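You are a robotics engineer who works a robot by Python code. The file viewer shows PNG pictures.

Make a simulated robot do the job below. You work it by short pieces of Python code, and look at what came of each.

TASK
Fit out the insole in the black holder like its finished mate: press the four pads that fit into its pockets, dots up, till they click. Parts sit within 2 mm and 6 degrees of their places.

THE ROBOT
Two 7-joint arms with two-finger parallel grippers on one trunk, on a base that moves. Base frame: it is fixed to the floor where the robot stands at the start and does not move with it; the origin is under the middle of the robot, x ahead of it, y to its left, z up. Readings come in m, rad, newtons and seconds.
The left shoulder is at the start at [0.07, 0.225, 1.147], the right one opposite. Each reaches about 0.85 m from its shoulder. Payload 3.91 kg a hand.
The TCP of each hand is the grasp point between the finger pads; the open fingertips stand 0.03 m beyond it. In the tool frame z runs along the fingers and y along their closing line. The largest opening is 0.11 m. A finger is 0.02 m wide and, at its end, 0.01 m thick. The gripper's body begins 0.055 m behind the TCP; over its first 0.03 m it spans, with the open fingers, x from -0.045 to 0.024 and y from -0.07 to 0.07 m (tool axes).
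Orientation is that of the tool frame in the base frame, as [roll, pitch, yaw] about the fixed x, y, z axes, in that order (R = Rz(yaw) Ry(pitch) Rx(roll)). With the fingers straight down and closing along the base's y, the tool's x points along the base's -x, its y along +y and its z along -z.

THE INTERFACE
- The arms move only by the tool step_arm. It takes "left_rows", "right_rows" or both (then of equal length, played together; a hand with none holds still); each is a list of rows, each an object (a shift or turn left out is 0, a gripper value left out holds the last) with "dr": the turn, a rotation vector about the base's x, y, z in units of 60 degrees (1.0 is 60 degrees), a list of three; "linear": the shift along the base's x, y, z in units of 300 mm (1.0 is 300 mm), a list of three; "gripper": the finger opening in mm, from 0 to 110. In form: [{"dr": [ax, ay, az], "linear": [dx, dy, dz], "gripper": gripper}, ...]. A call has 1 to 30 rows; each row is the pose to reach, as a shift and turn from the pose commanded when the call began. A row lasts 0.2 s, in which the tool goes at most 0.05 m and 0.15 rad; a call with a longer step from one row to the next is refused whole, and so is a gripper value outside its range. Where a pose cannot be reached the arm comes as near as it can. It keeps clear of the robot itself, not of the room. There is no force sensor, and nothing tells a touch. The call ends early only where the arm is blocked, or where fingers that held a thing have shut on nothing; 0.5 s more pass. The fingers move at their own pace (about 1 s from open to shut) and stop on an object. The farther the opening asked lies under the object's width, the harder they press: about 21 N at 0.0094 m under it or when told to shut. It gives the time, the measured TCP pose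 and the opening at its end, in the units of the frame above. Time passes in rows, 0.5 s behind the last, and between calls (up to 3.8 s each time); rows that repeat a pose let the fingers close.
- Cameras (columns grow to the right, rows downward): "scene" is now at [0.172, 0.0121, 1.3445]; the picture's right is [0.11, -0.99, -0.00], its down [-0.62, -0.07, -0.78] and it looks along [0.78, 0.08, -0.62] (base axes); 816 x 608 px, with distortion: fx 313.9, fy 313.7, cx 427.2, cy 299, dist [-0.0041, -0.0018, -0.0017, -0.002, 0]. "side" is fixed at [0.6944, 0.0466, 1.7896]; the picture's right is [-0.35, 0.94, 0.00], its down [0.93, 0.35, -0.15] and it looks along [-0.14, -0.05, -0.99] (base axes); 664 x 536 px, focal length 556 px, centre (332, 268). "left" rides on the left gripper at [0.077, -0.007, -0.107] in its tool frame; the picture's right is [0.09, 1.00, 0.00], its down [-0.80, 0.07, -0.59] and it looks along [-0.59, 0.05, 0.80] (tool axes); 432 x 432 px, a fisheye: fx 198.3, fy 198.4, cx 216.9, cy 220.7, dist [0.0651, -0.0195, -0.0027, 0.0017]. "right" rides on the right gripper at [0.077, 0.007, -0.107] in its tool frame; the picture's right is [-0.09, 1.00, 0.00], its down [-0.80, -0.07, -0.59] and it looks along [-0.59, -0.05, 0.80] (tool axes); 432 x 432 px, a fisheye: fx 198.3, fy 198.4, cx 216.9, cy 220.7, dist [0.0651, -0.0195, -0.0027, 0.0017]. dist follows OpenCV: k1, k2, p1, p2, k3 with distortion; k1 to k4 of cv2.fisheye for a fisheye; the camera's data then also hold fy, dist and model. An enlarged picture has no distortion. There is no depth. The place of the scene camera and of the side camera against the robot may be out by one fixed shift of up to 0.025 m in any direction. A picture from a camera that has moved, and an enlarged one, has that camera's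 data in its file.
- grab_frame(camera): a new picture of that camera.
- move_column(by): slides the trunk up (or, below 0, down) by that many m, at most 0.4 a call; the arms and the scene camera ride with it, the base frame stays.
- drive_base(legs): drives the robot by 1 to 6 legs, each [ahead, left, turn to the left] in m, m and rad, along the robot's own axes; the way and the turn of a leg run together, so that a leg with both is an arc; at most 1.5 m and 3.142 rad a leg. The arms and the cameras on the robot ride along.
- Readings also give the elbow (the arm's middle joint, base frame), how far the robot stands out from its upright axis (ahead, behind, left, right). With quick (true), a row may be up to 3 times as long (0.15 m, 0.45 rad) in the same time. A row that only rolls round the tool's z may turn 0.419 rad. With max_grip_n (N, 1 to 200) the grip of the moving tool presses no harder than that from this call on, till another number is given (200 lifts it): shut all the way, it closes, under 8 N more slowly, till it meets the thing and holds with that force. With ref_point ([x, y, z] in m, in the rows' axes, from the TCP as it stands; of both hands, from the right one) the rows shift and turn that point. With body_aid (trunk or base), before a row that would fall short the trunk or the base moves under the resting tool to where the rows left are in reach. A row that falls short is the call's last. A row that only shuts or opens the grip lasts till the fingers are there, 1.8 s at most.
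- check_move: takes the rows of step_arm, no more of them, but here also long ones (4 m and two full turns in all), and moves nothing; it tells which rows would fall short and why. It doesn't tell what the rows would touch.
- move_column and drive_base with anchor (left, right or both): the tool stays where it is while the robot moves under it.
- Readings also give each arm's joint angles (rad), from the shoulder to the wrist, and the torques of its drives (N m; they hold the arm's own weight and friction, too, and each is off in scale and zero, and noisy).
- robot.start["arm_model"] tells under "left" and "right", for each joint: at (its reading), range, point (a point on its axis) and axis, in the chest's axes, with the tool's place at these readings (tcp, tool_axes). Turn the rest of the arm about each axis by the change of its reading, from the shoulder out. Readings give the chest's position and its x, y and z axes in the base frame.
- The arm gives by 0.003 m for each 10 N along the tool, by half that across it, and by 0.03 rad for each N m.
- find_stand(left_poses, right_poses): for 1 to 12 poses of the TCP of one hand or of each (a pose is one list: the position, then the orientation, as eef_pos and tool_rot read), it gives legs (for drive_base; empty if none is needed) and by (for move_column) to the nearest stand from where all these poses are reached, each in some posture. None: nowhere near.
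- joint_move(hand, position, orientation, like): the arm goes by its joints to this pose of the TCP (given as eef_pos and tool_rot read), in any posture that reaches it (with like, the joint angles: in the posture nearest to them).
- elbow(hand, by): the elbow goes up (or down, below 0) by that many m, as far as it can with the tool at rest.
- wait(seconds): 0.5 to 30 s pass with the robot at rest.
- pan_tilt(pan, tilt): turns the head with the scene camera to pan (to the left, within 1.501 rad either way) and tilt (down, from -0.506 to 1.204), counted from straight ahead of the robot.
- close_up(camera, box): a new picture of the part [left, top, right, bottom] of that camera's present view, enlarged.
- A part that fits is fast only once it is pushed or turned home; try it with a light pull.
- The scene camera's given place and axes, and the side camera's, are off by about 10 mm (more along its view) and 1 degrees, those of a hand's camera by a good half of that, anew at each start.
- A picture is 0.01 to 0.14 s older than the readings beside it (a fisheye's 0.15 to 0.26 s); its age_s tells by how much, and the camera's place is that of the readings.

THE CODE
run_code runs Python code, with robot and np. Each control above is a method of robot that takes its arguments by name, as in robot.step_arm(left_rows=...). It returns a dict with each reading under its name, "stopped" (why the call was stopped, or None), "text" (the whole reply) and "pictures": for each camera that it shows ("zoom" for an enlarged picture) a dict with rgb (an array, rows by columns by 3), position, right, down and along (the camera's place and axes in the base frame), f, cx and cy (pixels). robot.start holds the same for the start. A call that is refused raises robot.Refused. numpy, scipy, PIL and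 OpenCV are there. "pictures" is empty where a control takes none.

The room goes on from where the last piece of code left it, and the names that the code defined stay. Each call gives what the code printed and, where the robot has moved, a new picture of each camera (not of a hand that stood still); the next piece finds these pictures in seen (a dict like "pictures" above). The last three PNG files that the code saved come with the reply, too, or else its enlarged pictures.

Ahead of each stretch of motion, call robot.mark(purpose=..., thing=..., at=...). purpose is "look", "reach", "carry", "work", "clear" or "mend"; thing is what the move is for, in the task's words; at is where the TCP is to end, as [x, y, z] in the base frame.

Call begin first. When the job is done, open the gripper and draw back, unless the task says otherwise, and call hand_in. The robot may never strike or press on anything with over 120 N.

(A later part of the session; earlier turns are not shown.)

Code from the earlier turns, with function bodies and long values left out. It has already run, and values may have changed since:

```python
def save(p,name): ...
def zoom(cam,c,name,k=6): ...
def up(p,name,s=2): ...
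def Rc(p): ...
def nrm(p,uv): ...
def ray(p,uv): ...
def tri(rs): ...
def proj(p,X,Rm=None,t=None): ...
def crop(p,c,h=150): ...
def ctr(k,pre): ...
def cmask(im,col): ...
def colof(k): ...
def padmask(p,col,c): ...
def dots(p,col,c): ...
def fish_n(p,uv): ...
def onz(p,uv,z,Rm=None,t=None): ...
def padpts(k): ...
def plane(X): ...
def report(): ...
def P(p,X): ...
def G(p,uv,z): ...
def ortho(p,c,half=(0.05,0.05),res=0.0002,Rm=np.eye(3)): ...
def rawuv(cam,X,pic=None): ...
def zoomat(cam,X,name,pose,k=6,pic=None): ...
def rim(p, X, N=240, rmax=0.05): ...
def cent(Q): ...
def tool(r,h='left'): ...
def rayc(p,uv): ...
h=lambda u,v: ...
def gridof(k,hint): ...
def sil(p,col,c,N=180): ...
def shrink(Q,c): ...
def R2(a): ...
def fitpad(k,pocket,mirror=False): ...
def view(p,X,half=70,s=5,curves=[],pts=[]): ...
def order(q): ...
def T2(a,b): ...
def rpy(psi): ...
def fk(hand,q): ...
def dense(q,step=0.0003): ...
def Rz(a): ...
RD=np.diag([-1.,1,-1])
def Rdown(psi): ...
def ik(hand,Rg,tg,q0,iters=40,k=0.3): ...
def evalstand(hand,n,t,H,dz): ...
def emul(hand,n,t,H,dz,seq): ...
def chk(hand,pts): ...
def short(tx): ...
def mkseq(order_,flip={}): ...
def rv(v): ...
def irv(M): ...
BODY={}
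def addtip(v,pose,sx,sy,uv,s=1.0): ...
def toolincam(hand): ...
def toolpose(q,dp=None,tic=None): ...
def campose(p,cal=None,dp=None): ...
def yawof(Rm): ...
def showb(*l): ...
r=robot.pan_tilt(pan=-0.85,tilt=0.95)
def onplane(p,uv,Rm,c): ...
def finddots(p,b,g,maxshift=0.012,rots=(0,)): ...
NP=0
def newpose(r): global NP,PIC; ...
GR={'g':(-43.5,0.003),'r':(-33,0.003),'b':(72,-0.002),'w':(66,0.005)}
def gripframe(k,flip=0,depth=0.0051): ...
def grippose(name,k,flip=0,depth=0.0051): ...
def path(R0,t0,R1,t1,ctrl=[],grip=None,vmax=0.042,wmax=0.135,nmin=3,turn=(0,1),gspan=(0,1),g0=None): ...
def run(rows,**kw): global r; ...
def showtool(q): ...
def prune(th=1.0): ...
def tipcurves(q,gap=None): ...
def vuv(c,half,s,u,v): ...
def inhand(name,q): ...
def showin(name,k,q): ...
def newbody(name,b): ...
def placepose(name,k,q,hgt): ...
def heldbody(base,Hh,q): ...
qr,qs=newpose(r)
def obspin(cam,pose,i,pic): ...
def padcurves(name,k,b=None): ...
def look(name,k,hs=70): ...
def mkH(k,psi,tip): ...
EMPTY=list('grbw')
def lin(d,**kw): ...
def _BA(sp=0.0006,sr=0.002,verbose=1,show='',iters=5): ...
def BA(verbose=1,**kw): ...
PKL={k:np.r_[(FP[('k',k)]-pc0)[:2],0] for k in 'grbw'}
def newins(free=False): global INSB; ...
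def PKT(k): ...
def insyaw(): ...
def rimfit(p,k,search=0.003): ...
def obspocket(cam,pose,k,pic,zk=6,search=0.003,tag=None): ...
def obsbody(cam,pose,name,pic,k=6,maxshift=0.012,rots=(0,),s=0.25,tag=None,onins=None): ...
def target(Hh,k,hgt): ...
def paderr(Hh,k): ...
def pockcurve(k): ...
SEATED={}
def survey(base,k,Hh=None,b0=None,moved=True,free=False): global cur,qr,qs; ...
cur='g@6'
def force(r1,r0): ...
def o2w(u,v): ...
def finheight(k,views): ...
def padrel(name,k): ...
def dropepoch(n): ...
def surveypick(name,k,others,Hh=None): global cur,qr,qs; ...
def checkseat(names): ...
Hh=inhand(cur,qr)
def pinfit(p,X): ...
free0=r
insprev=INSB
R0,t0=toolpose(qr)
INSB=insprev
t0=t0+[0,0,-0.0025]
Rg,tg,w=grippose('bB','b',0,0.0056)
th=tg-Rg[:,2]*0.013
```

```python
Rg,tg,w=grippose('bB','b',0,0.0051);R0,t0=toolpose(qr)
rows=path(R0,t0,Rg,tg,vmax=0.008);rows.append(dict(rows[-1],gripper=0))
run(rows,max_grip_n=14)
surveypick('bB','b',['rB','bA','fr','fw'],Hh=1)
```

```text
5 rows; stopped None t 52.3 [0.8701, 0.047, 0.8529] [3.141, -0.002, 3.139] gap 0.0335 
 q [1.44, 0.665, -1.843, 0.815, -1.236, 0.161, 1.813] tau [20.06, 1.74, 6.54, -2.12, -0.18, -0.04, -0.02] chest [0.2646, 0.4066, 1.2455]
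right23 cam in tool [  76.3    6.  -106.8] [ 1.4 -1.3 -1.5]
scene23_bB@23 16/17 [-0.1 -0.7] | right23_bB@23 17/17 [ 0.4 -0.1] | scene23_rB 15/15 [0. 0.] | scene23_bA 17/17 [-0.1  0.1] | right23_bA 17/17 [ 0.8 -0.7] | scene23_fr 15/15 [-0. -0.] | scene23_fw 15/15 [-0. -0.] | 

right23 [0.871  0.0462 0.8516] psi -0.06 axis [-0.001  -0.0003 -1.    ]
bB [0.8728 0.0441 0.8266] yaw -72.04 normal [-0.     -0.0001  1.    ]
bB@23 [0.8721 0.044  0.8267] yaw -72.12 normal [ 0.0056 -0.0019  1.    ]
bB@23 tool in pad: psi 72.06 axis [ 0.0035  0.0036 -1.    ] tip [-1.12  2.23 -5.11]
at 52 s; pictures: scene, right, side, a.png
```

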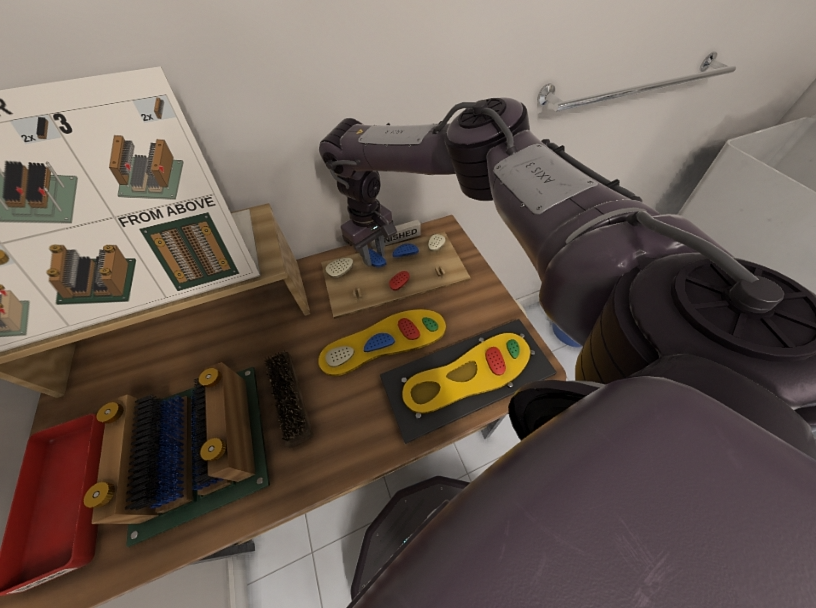

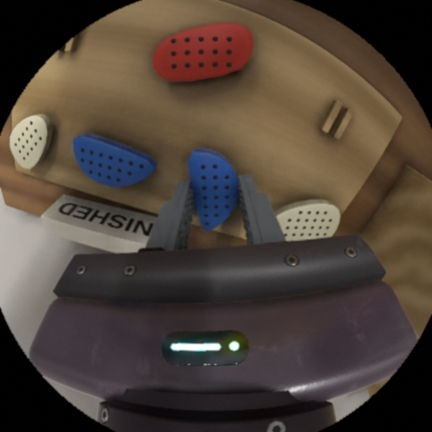

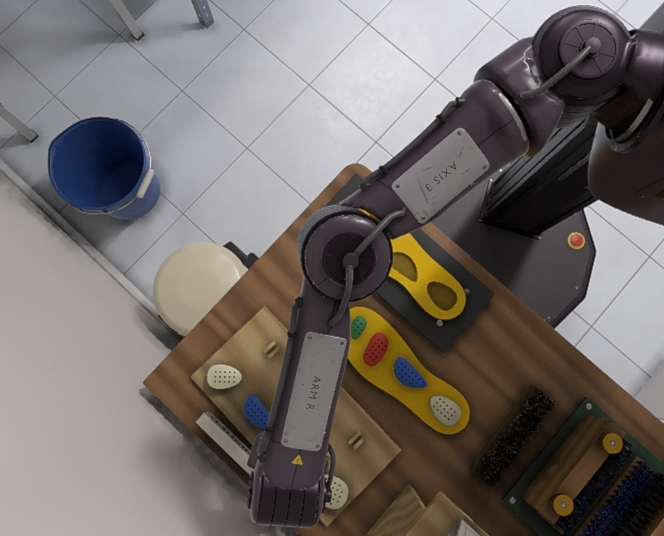

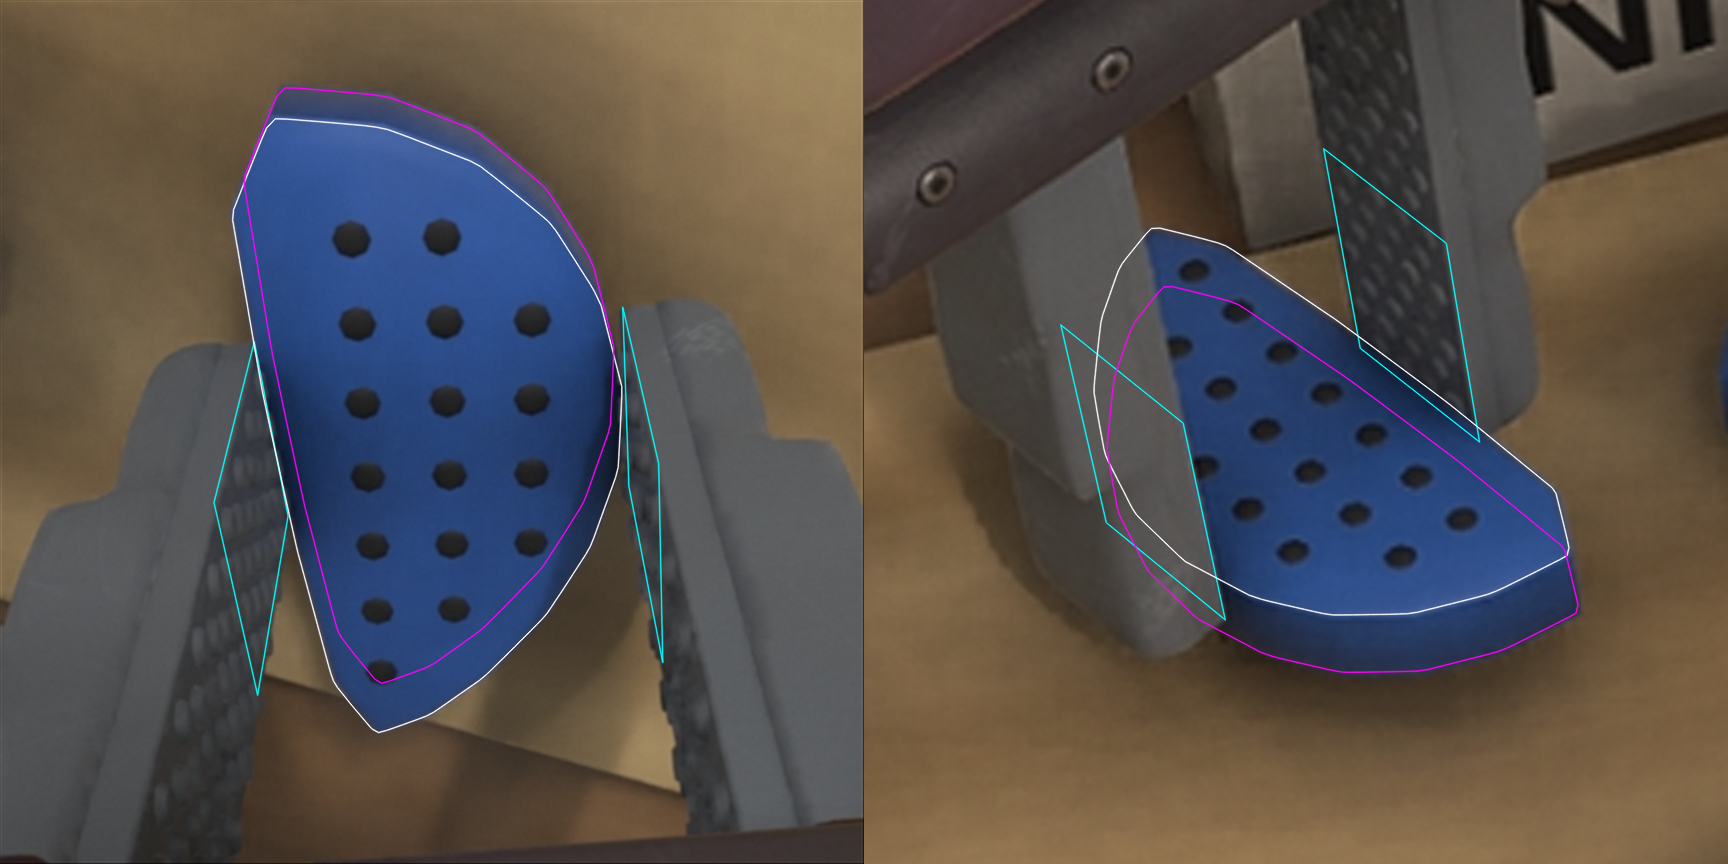

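```python
Hh=inhand(cur,qr);R0,t0=toolpose(qr);R1,t1=target(Hh,'b',0.004)
robot.mark(purpose='carry',thing='blue pad',at=[float(v) for v in target(Hh,'b',-0.003)[1]])
run(path(R0,t0,R1,t1,ctrl=[t0-R0[:,2]*0.09,t1+[0,0,0.08]],turn=(0.07,0.92),vmax=0.034))
redT=SEATED.pop('rA')
survey('bB','b',Hh)
def obsloose(n,T):
    nm='%s@s%d'%(n,NP);newbody(nm,np.r_[BODY[INSB][:3]+rv(BODY[INSB][3:])@T[1],BODY[INSB][3:]])
    for cam,q,zk,tag in [('scene',qs,6,None),('right',qr,4,None),('side','side0',6,'side%d'%NP)]: obsbody(cam,q,nm,PIC[cam],k=zk,maxshift=0.004,tag=tag)
    BA();padrel(nm,n[0])
obsloose('rA',redT);padrel(cur,'b');paderr(Hh,'b')
```

```text
15 rows; stopped None t 55.8 [0.512, 0.1168, 0.8596] [3.139, 0.008, -1.878] gap 0.0335 
 q [1.419, 1.569, -2.021, 2.409, -1.133, -0.431, 1.098] tau [5.57, 2.22, 5.65, 2.67, -0.12, 0.04, 0.03] chest [0.2626, 0.4048, 1.2459]
right24 cam in tool [  77.4    6.7 -106.8] [ 1.1 -0.4 -1. ]
right24_bB@24 15/17 [-0. -0.] | scene24_fg 7/7 [-0.1 -0.1] | scene24_fw 15/15 [-0.  -0.1] | scene24_bB@24 7/17 [ 0.6 -0.2] | right24_fg 7/7 [-1.1 -0.4] | right24_fr 15/15 [-1.1 -0.6] | scene24_g 7/7 [ 0.  -0.1] | scene24_kw [-0.1  -0.14] 0.89 | side24_g 7/7 [ 0.1 -0.1] | side24_kw [0.   0.01] 0.88 | right24_pin2 none | right24_pin3 none | right24_pin4 none | right24_pin5 [-0.77  0.03] 4.7 | 

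right24 [0.5127 0.1167 0.8596] psi 72.41 axis [ 0.0013  0.0081 -1.    ]
tips over top 9.00 insole [-0.89  0.05  0.01] [ 0.   -0.    0.11]
bB@24 bottom by dots [ 0.36 -1.03  3.57] dots over top 14.17 yaw 0.25 [-0.0017 -0.0011  1.    ]
bB@24 tool in pad: psi 72.05 axis [-0.0004  0.007  -1.    ] tip [-1.04  2.24 -5.17]
pad bottom by hand [ 0.36 -0.94  3.5 ] yaw 0.25 [ 0.0022 -0.0045  1.    ]
right24_rA@s24 15/15 [-0.3  0. ] | 

rA@s24 bottom by dots [-0.24  0.05 -2.69] dots over top 5.91 yaw 0.64 [-0.0035 -0.0028  1.    ]
bB@24 bottom by dots [ 0.36 -1.02  3.56] dots over top 14.16 yaw 0.26 [-0.0019 -0.002   1.    ]
pad bottom by hand [ 0.36 -0.94  3.51] yaw 0.25 [ 0.0022 -0.0045  1.    ]
at 56 s; pictures: scene, right, side, a.png
```

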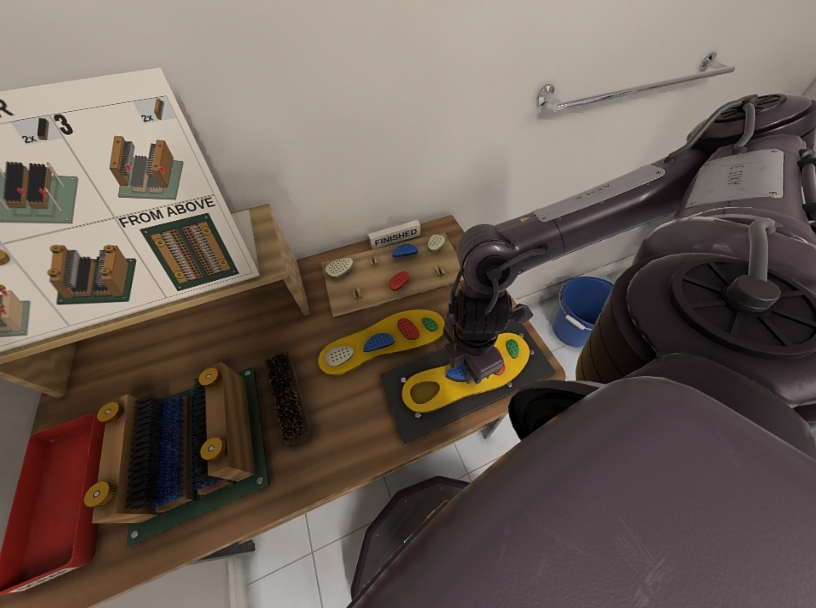

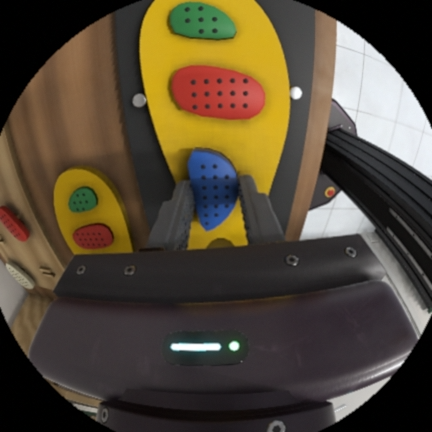

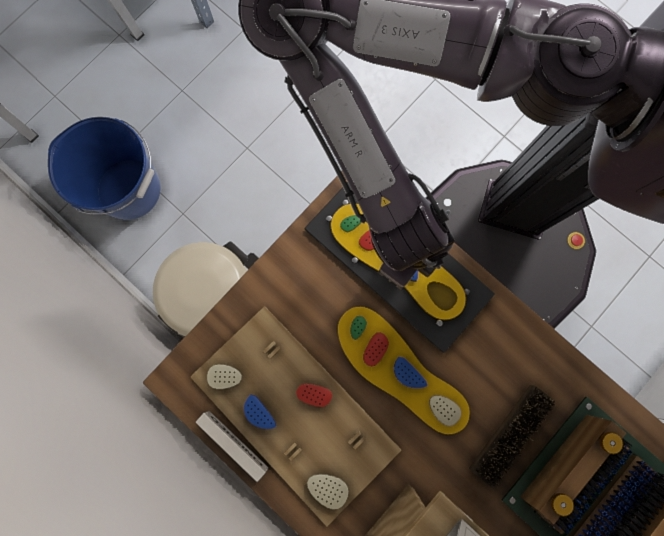

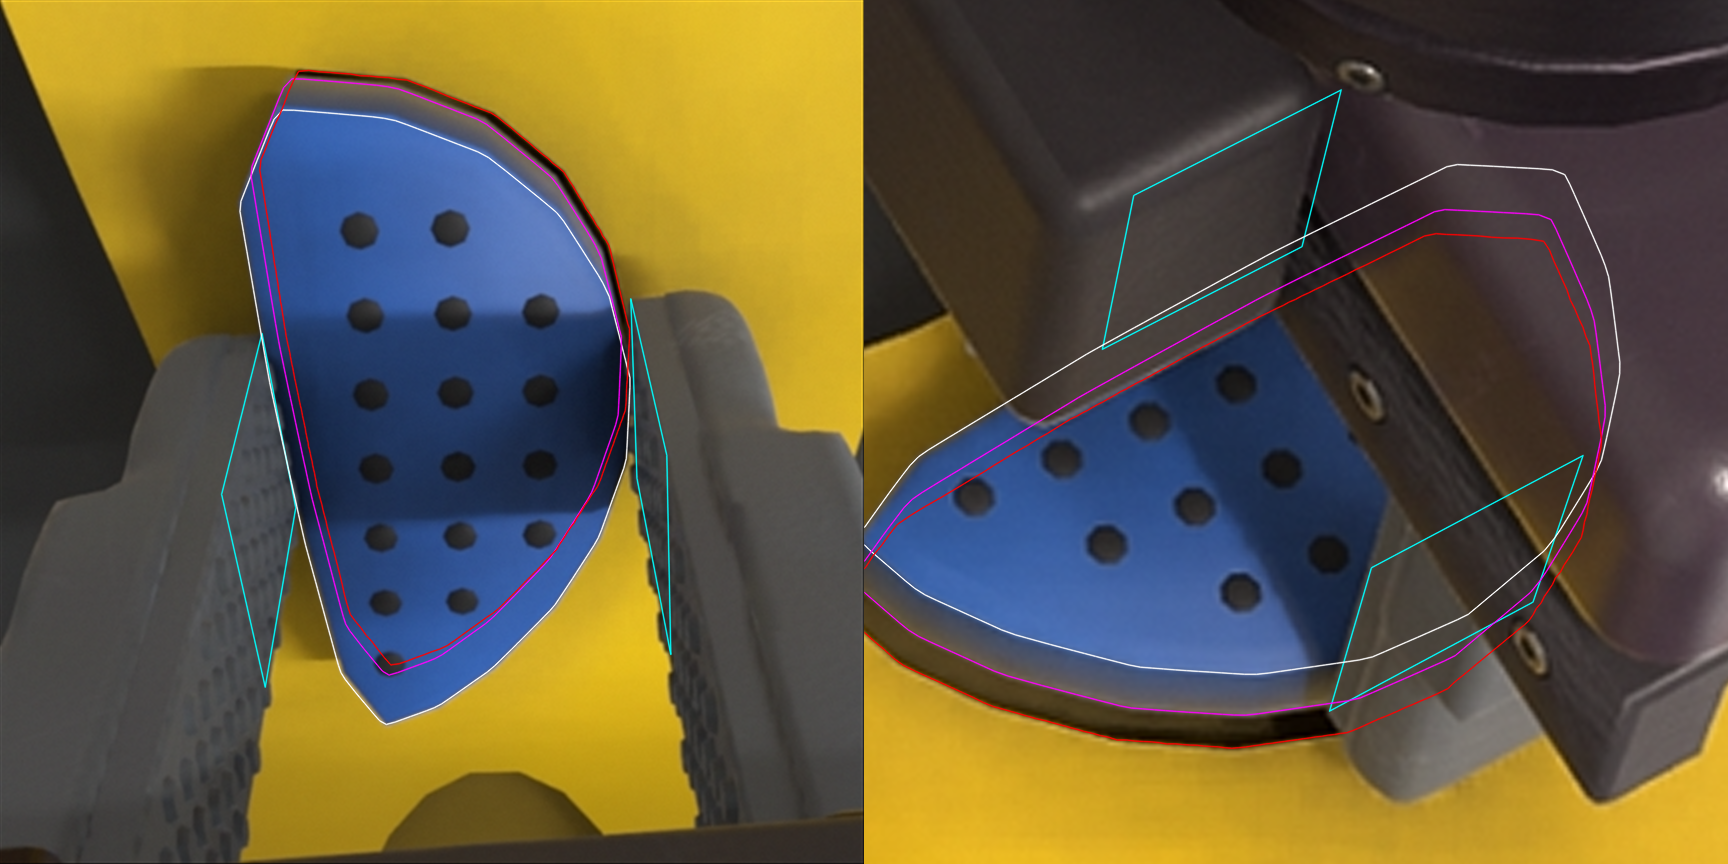

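```python
SEATED['rA']=(Rz(0.64),PKL['r']+[-0.00024,0.00005,0.00645])
R0,t0=toolpose(qr);R1,t1=target(Hh,'b',0.0012);d=t1-t0;d[:2]=[-0.00036,0.001];print(d)
run([lin(d*0.5,dr=[0,0,-0.1/60]),lin(d,dr=[0,0,-0.25/60])])
survey('bB','b',Hh)
```

```text
[-0.0004  0.001  -0.0023]
2 rows; stopped None t 57.3 [0.5118, 0.119, 0.8577] [-3.139, 0.003, -1.889] gap 0.0335 
 q [1.41, 1.56, -2.025, 2.41, -1.126, -0.449, 1.114] tau [5.81, 1.26, 5.95, 2.99, -0.18, 0.07, 0.04] chest [0.2627, 0.4047, 1.2459]
right25 cam in tool [  78.4    7.3 -107.2] [ 1.7 -1.3 -1.1]
right25_bB@25 14/17 [-0. -0.] | scene25_fg 7/7 [0.  0.1] | scene25_fw 15/15 [0.  0.1] | scene25_bB@25 7/17 [ 0.4 -0.2] | right25_fg 7/7 [-0.1 -0. ] | right25_fr 15/15 [-0.1  0.1] | scene25_g 7/7 [0.1 0. ] | scene25_kw [ 0.08 -0.02] 0.90 | right25_rA 15/15 [-0.4  0.1] | side25_g 7/7 [ 0. -0.] | side25_kw [0.01 0.03] 0.89 | right25_pin2 none | right25_pin3 none | right25_pin4 none | right25_pin5 [-0.28  0.07] 4.7 | 

right25 [0.5114 0.118  0.8579] psi 71.86 axis [ 0.0037  0.0026 -1.    ]
tips over top 7.28 insole [-0.9   0.06 -0.03] [ 0.02 -0.01  0.1 ]
bB@25 bottom by dots [-0.78  0.07  1.84] dots over top 12.44 yaw -0.29 [-0.005   0.0038  1.    ]
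bB@25 tool in pad: psi 72.05 axis [-0.0015  0.0059 -1.    ] tip [-1.05  2.25 -5.15]
pad bottom by hand [-0.8   0.15  1.8 ] yaw -0.30 [-0.0001  0.001   1.    ]
at 57 s; pictures: scene, side, a.png
```

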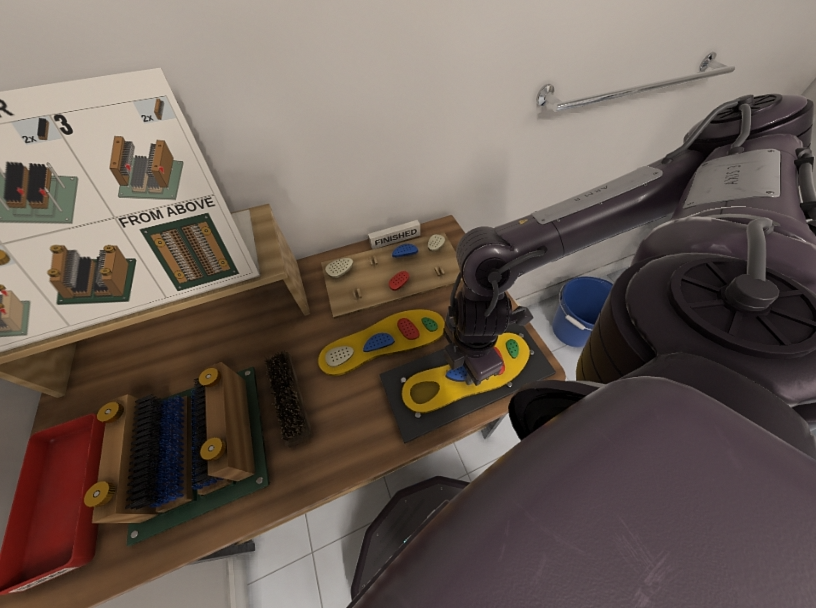

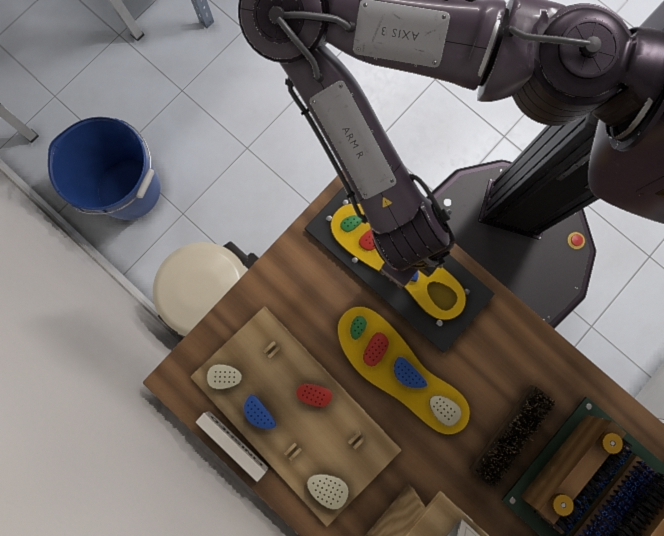

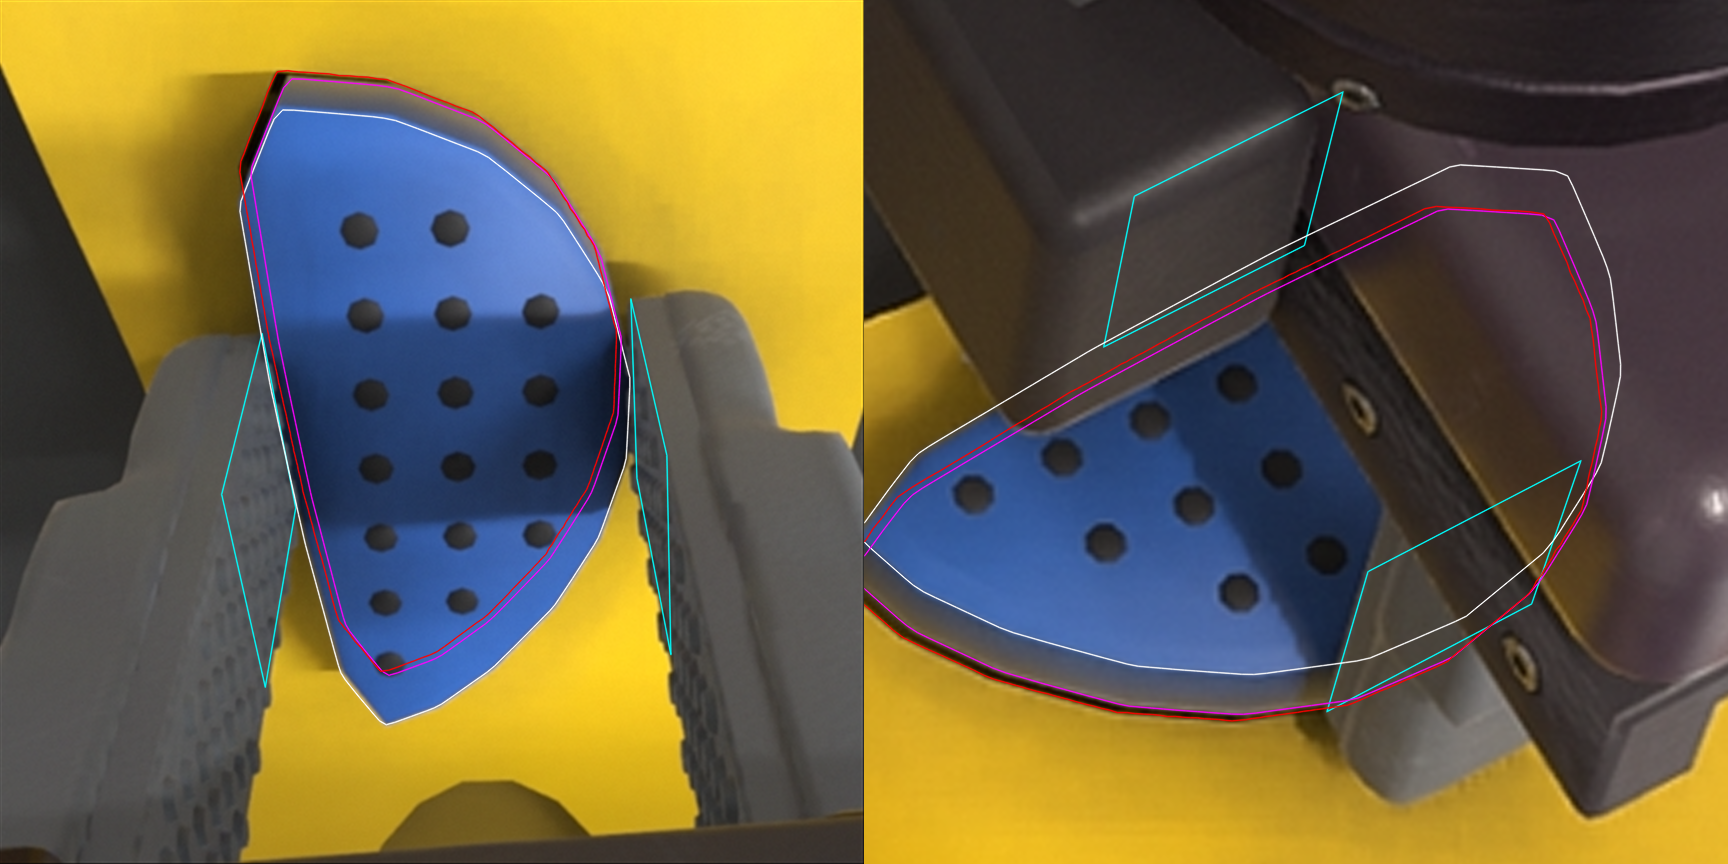

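```python
free0=r
d=np.array([0.0009,-0.0001,-0.0042])
run([lin(d*[1,1,0.2]),lin(d*[1,1,0.6]),lin(d)]);print(force(r,free0))
survey('bB','b',Hh)
```

```text
3 rows; stopped None t 58.2 [0.5124, 0.118, 0.8548] [-3.139, 0.003, -1.886] gap 0.0335 
 q [1.405, 1.555, -2.026, 2.4, -1.115, -0.45, 1.107] tau [5.01, 2.46, 5.4, 2.72, -0.03, -0.11, -0.03] chest [0.2627, 0.4048, 1.2459]
[ 0.456  -0.1191 -3.6093]
right26 cam in tool [  77.     6.9 -107.3] [ 1.2 -0.9  1.6]
right26_bB@26 14/17 [ 0. -0.] | scene26_fg 7/7 [0. 0.] | scene26_fw 15/15 [0. 0.] | scene26_bB@26 6/17 [ 0.4 -0.8] | right26_fg 7/7 [-1.3  0. ] | right26_fr 15/15 [-1.4 -0.3] | scene26_g 7/7 [ 0.2 -0.1] | scene26_kw [ 0.22 -0.11] 0.90 | right26_rA 15/15 [0.2 0.7] | side26_g 7/7 [ 0.  -0.1] | side26_kw [ 0.18 -0.05] 0.91 | right26_pin2 none | right26_pin3 none | right26_pin4 none | right26_pin5 [-0.21  0.95] 4.67 | 

right26 [0.5125 0.1175 0.8563] psi 71.84 axis [ 0.0036  0.0022 -1.    ]
tips over top 5.79 insole [-0.82  0.03 -0.03] [ 0.01 -0.01  0.07]
bB@26 bottom by dots [ 0.38 -0.15 -0.07] dots over top 10.53 yaw -0.26 [-0.0075 -0.0007  1.    ]
bB@26 tool in pad: psi 72.03 axis [-0.0041  0.0012 -1.    ] tip [-1.33  2.3  -4.72]
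pad bottom by hand [ 0.21 -0.34  0.31] yaw -0.28 [-0.      0.0015  1.    ]
at 58 s; pictures: scene, side, a.png
```

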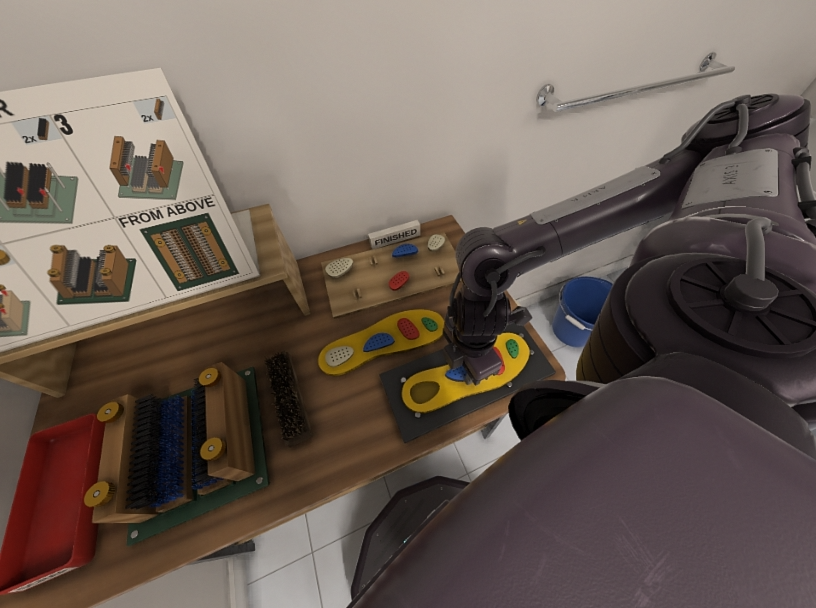

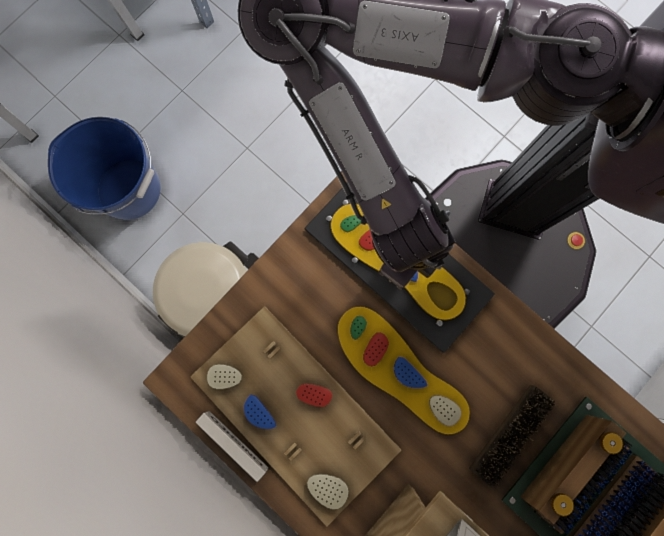

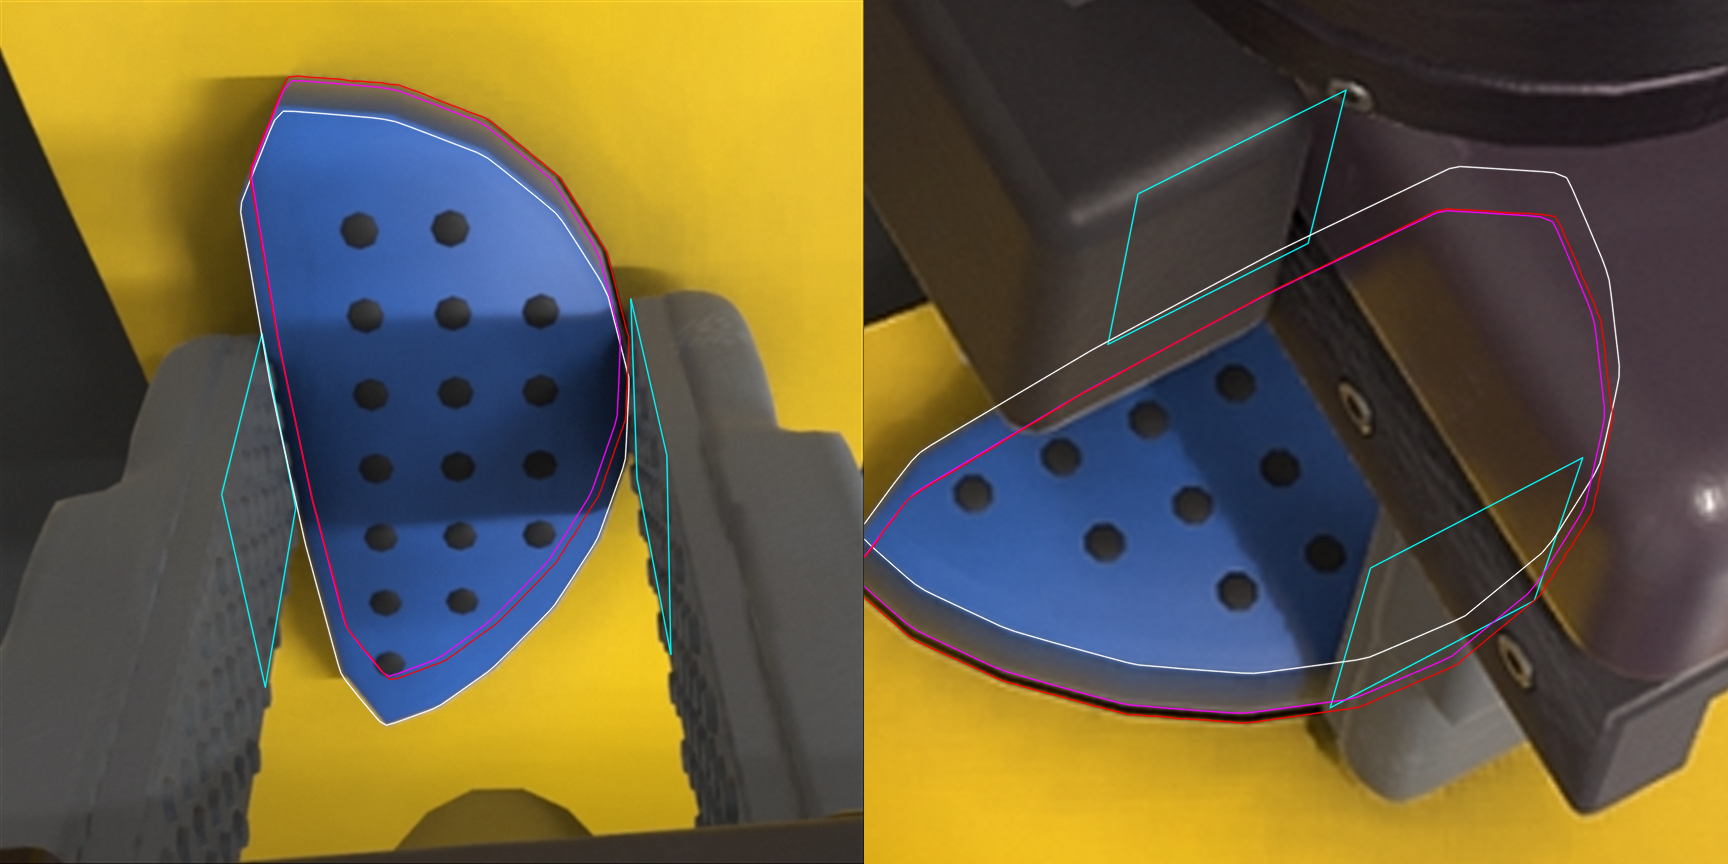

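```python
run([lin([-0.0005,0.00025,0],dr=[0,0,0.2/60]),lin([-0.0005,0.00025,-0.001],dr=[0,0,0.25/60])]);print(force(r,free0))
survey('bB','b',Hh)
```

```text
2 rows; stopped None t 59.0 [0.5116, 0.1175, 0.8538] [-3.141, 0.004, -1.88] gap 0.0335 
 q [1.401, 1.552, -2.03, 2.396, -1.108, -0.452, 1.096] tau [5.51, 1.61, 5.51, 2.56, -0.23, 0.03, 0.05] chest [0.2625, 0.4048, 1.246]
[ 0.0102 -0.3299 -2.3461]
right27 cam in tool [  76.3    6.2 -108.3] [-0.1 -0.2 -1.8]
right27_bB@27 14/17 [0. 0.] | scene27_fg 7/7 [-0. -0.] | scene27_fw 15/15 [ 0. -0.] | scene27_bB@27 7/17 [-0.5 -0.4] | right27_fg 7/7 [0.8 1.1] | right27_fr 15/15 [0.9 1.4] | scene27_g 7/7 [-0.  -0.2] | scene27_kw [-0.37 -0.1 ] 0.87 | right27_rA 15/15 [0.1 0.6] | side27_g 7/7 [-0.  -0.1] | side27_kw [-0.32 -0.04] 0.90 | right27_pin2 none | right27_pin3 none | right27_pin4 none | right27_pin5 [0.56 0.49] 4.75 | 

right27 [0.5121 0.1176 0.854 ] psi 72.40 axis [ 0.0019  0.0031 -1.    ]
tips over top 3.53 insole [-1.   -0.05 -0.02] [ 0.01 -0.01  0.14]
bB@27 bottom by dots [-0.1  -0.24 -1.88] dots over top 8.71 yaw 0.22 [-0.0038  0.0043  1.    ]
bB@27 tool in pad: psi 72.05 axis [-0.002   0.0072 -1.    ] tip [-1.04  2.24 -5.18]
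pad bottom by hand [-0.11 -0.14 -1.96] yaw 0.21 [0.0016 0.0006 1.    ]
at 59 s; pictures: scene, side, a.png
```

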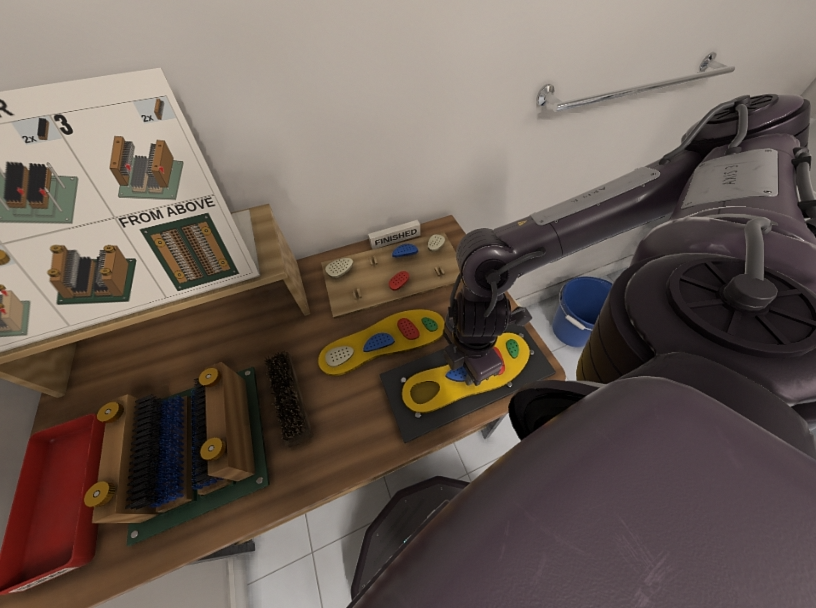

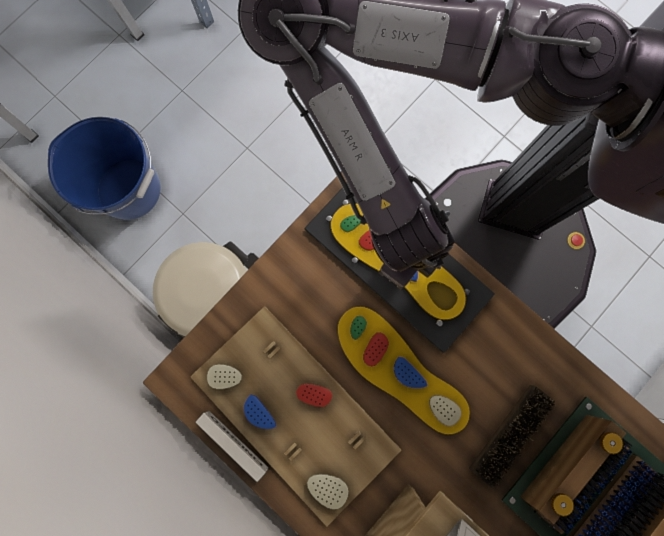

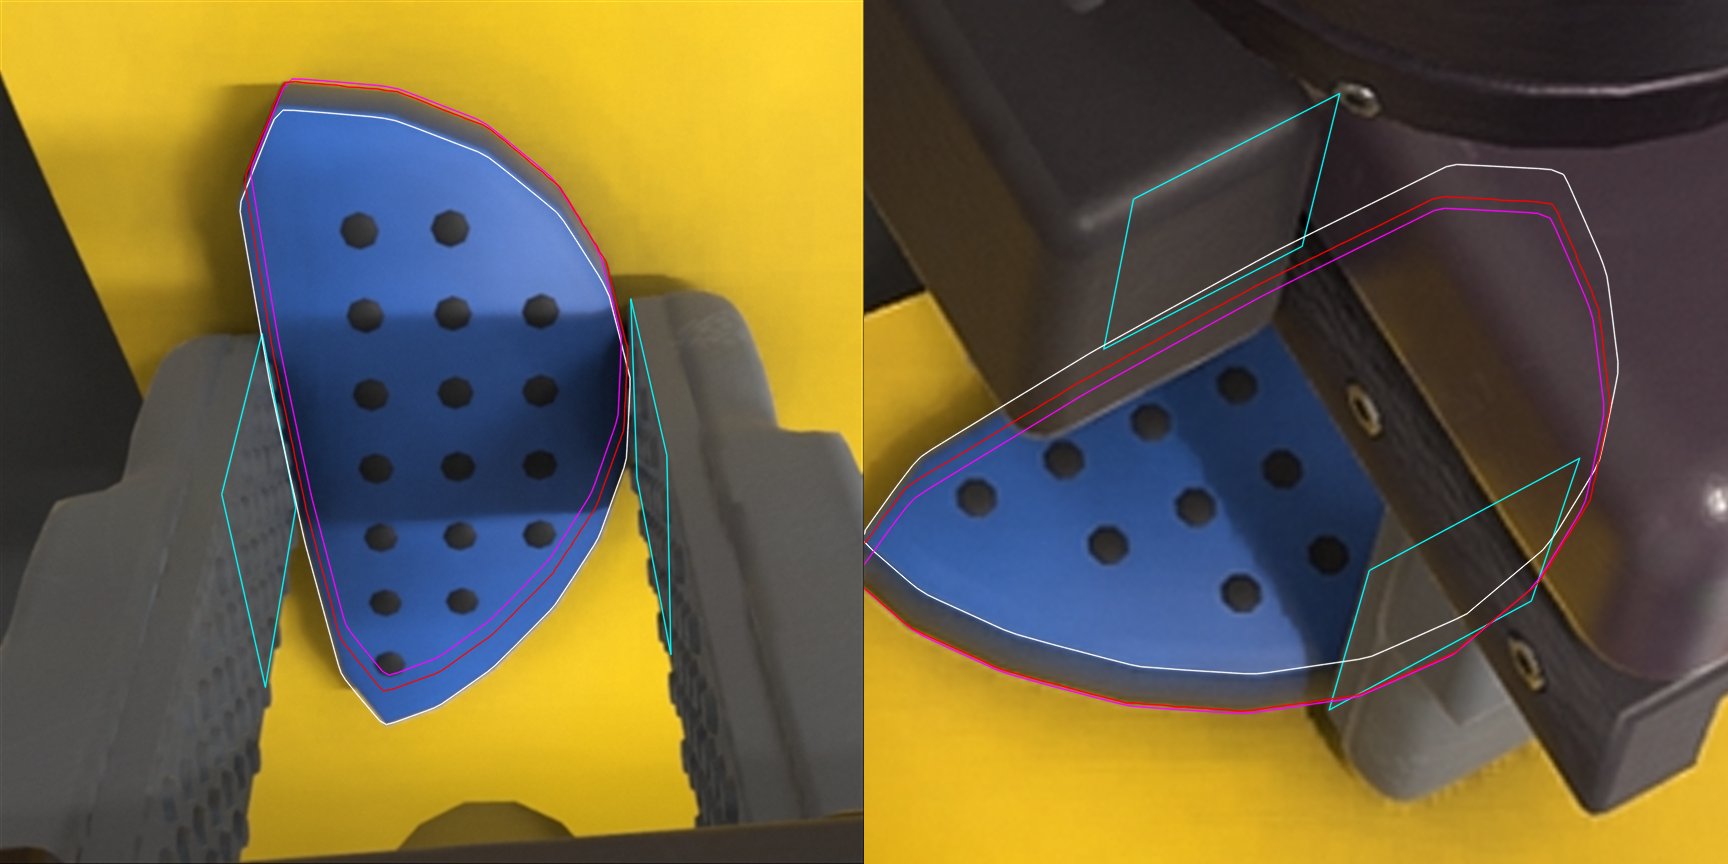

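```python
robot.mark(purpose='work',thing='blue pad',at=[float(v) for v in target(Hh,'b',-0.0035)[1]])
run([lin([0,0,-z]) for z in (0.002,0.0045,0.007,0.0095)],max_grip_n=200);print(force(r,free0))
survey('bB','b',Hh)
```

```text
4 rows; stopped None t 60.0 [0.5135, 0.1183, 0.8512] [-3.136, -0.003, -1.874] gap 0.0335 
 q [1.393, 1.536, -2.03, 2.388, -1.105, -0.459, 1.098] tau [2.72, 1.21, 2.72, 0.51, 0.71, 0.63, 0.0] chest [0.2606, 0.4067, 1.2464]
[  1.1078   3.3997 -23.6506]
right28 cam in tool [  77.5    6.9 -108.3] [-1.7 -1.9  2.1]
right28_bB@28 12/17 [0.1 0.1] | scene28_fg 7/7 [0.  0.1] | scene28_fw 15/15 [0.1 0.1] | scene28_bB@28 5/17 [-0.8 -0.2] | right28_fg 7/7 [0.8 0.7] | right28_fr 15/15 [0.8 0.8] | scene28_g 7/7 [ 0.1 -0. ] | scene28_kw [ 0.1  -0.02] 0.90 | right28_rA 15/15 [ 1.  -0.1] | side28_g 7/7 [ 0. -0.] | side28_kw [0.   0.02] 0.89 | right28_pin2 none | right28_pin3 none | right28_pin4 none | right28_pin5 [1.15 0.05] 4.71 | 

right28 [0.5125 0.1182 0.8522] psi 72.39 axis [ 0.0034 -0.0039 -1.    ]
tips over top 1.75 insole [-0.99 -0.08 -0.02] [ 0.02 -0.01  0.13]
bB@28 bottom by dots [ 0.28  0.16 -3.29] dots over top 7.31 yaw 0.14 [-0.0036  0.0031  1.    ]
bB@28 tool in pad: psi 72.12 axis [-0.0004 -0.0012 -1.    ] tip [-1.    2.24 -5.55]
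pad bottom by hand [ 0.29  0.25 -3.74] yaw 0.20 [0.0001 0.0075 1.    ]
at 60 s; pictures: scene, side, a.png
```

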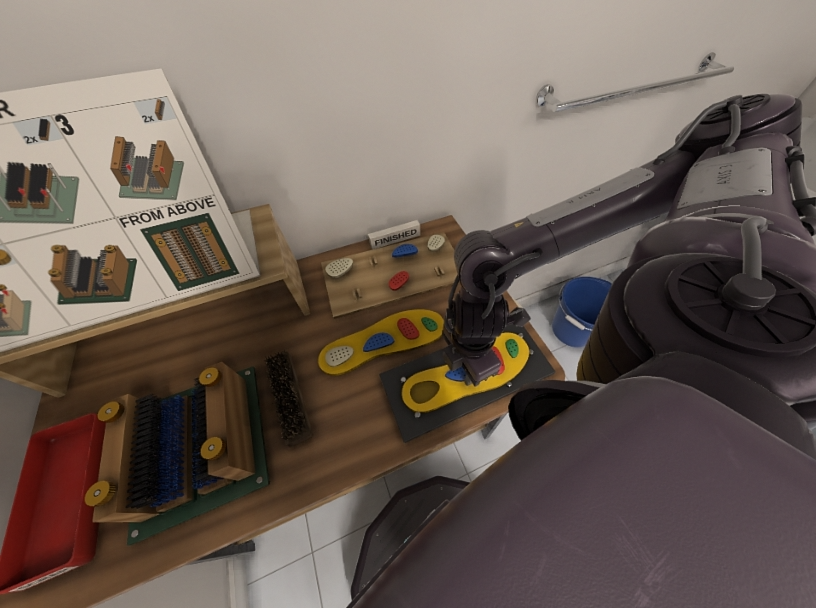

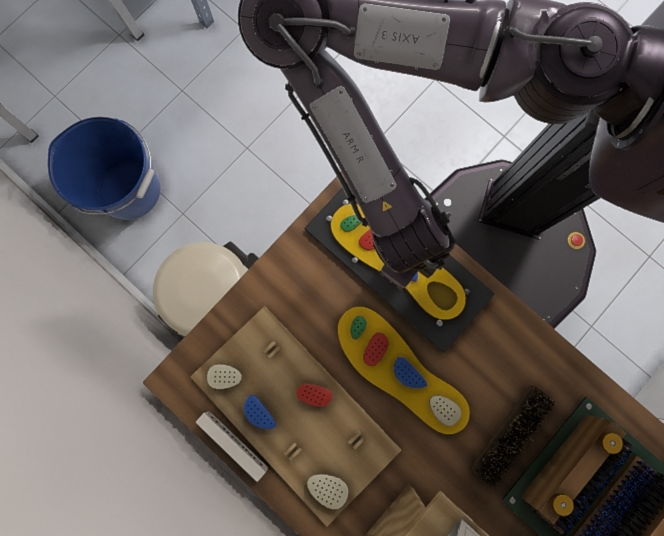

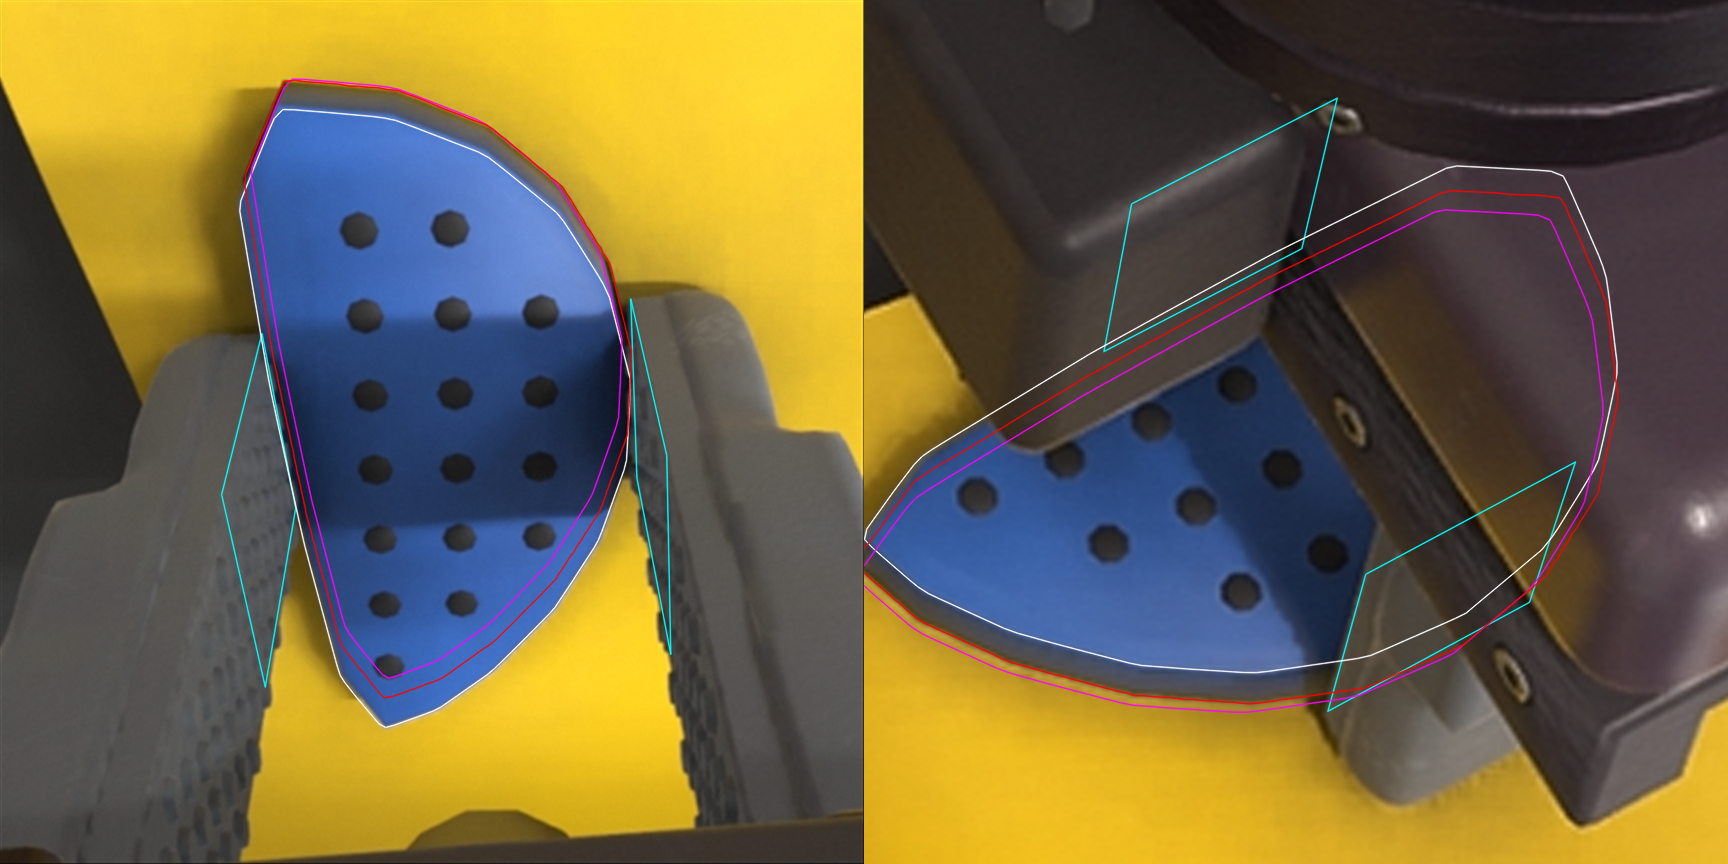

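```python
run([lin([0,0,-0.0025])]);print(force(r,free0))
run([lin([0,0,z]) for z in (0.004,0.008,0.0108)]);print(force(r,free0))
survey('bB','b',Hh)
insprev=INSB
run([lin([0,0,z]) for z in (0.0015,0.003)],max_grip_n=5);print(force(r,free0))
survey('bB','b',Hh,free=True)
```

```text
1 rows; stopped None t 60.4 [0.5135, 0.1183, 0.8512] [-3.138, -0.003, -1.874] gap 0.033 
 q [1.391, 1.536, -2.028, 2.384, -1.103, -0.457, 1.094] tau [-0.14, 0.1, 0.69, -0.03, 0.73, 0.73, 0.08] chest [0.2619, 0.4086, 1.246]
[  0.4135   4.3171 -34.45  ]
3 rows; stopped None t 61.3 [0.5147, 0.1188, 0.8522] [-3.141, 0.006, -1.879] gap 0.033 
 q [1.391, 1.548, -2.021, 2.393, -1.107, -0.45, 1.096] tau [5.46, 2.51, 5.6, 2.68, -0.03, 0.02, 0.01] chest [0.2633, 0.4061, 1.2454]
[ 0.3659  0.0204 -2.5346]
right29 cam in tool [  78.6    7.5 -107.4] [1.5 2.2 0.8]
right29_bB@29 12/17 [0.2 0.3] | scene29_fg 7/7 [ 0.1 -0.1] | scene29_fw 15/15 [ 0.2 -0.2] | scene29_bB@29 6/17 [-0.8 -0.3] | right29_fg 7/7 [2.2 0. ] | right29_fr 15/15 [2.5 0.4] | scene29_g 7/7 [ 0.1 -0.4] | scene29_kw [ 0.78 -0.66] 0.89 | right29_rA 15/15 [ 0.9 -0.7] | side29_g 7/7 [-0.  -0.1] | side29_kw [ 0.44 -0.11] 0.92 | right29_pin2 none | right29_pin3 none | right29_pin4 none | right29_pin5 [ 1.16 -0.74] 4.73 | 

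right29 [0.5129 0.118  0.8514] psi 72.42 axis [ 0.001   0.0014 -1.    ]
tips over top 0.87 insole [-0.8  -0.25  0.  ] [ 0.06 -0.02 -0.02]
bB@29 bottom by dots [ 0.23  0.04 -3.13] dots over top 7.47 yaw 0.13 [-0.0034  0.0072  1.    ]
bB@29 tool in pad: psi 72.31 axis [-0.0028  0.0076 -1.    ] tip [-0.69  2.28 -6.59]
pad bottom by hand [ 0.29  0.49 -4.62] yaw 0.39 [0.0025 0.0023 1.    ]
2 rows; stopped None t 62.3 [0.5115, 0.118, 0.8553] [3.141, 0.007, -1.879] gap 0.0337 
 q [1.395, 1.557, -2.014, 2.4, -1.114, -0.445, 1.093] tau [5.77, 1.82, 5.82, 2.48, -0.09, 0.02, -0.01] chest [0.2632, 0.4064, 1.2456]
[ 0.5085 -0.1465 -2.0645]
right30 cam in tool [  76.4    5.1 -106.7] [-0.  -0.9  1.7]
right30_bB@30 14/17 [0.3 0.3] | scene30_fg 7/7 [-0.  -0.2] | scene30_fw 15/15 [ 0.1 -0.2] | scene30_bB@30 6/17 [-0.7 -1.8] | right30_fg 7/7 [0.3 0.5] | right30_fr 15/15 [0.4 0.3] | scene30_g 7/7 [ 0.1 -1.7] | scene30_kw [ 0.88 -1.53] 0.83 | right30_rA 15/15 [0.5 0.4] | side30_g 7/7 [-0.7 -0.4] | side30_kw [-1.09  0.58] 0.77 | right30_pin2 none | right30_pin3 none | right30_pin4 none | right30_pin5 none | 
right30_bB@30 bB@30 1.9 | 
right30 [0.5127 0.1177 0.855 ] psi 72.36 axis [ 0.002   0.0069 -1.    ]
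tips over top 0.90 insole [-1.02 -0.45  3.26] [ 0.76 -0.33  0.01]
bB@30 bottom by dots [ 0.19  0.09 -3.08] dots over top 7.52 yaw 0.09 [0.002  0.0071 1.    ]
bB@30 tool in pad: psi 72.26 axis [-0.0018  0.0008 -1.    ] tip [-0.73  2.21 -6.61]
pad bottom by hand [ 0.33  0.49 -4.59] yaw 0.30 [ 0.0015 -0.0032  1.    ]
at 62 s; pictures: scene, right, side, a.png
```

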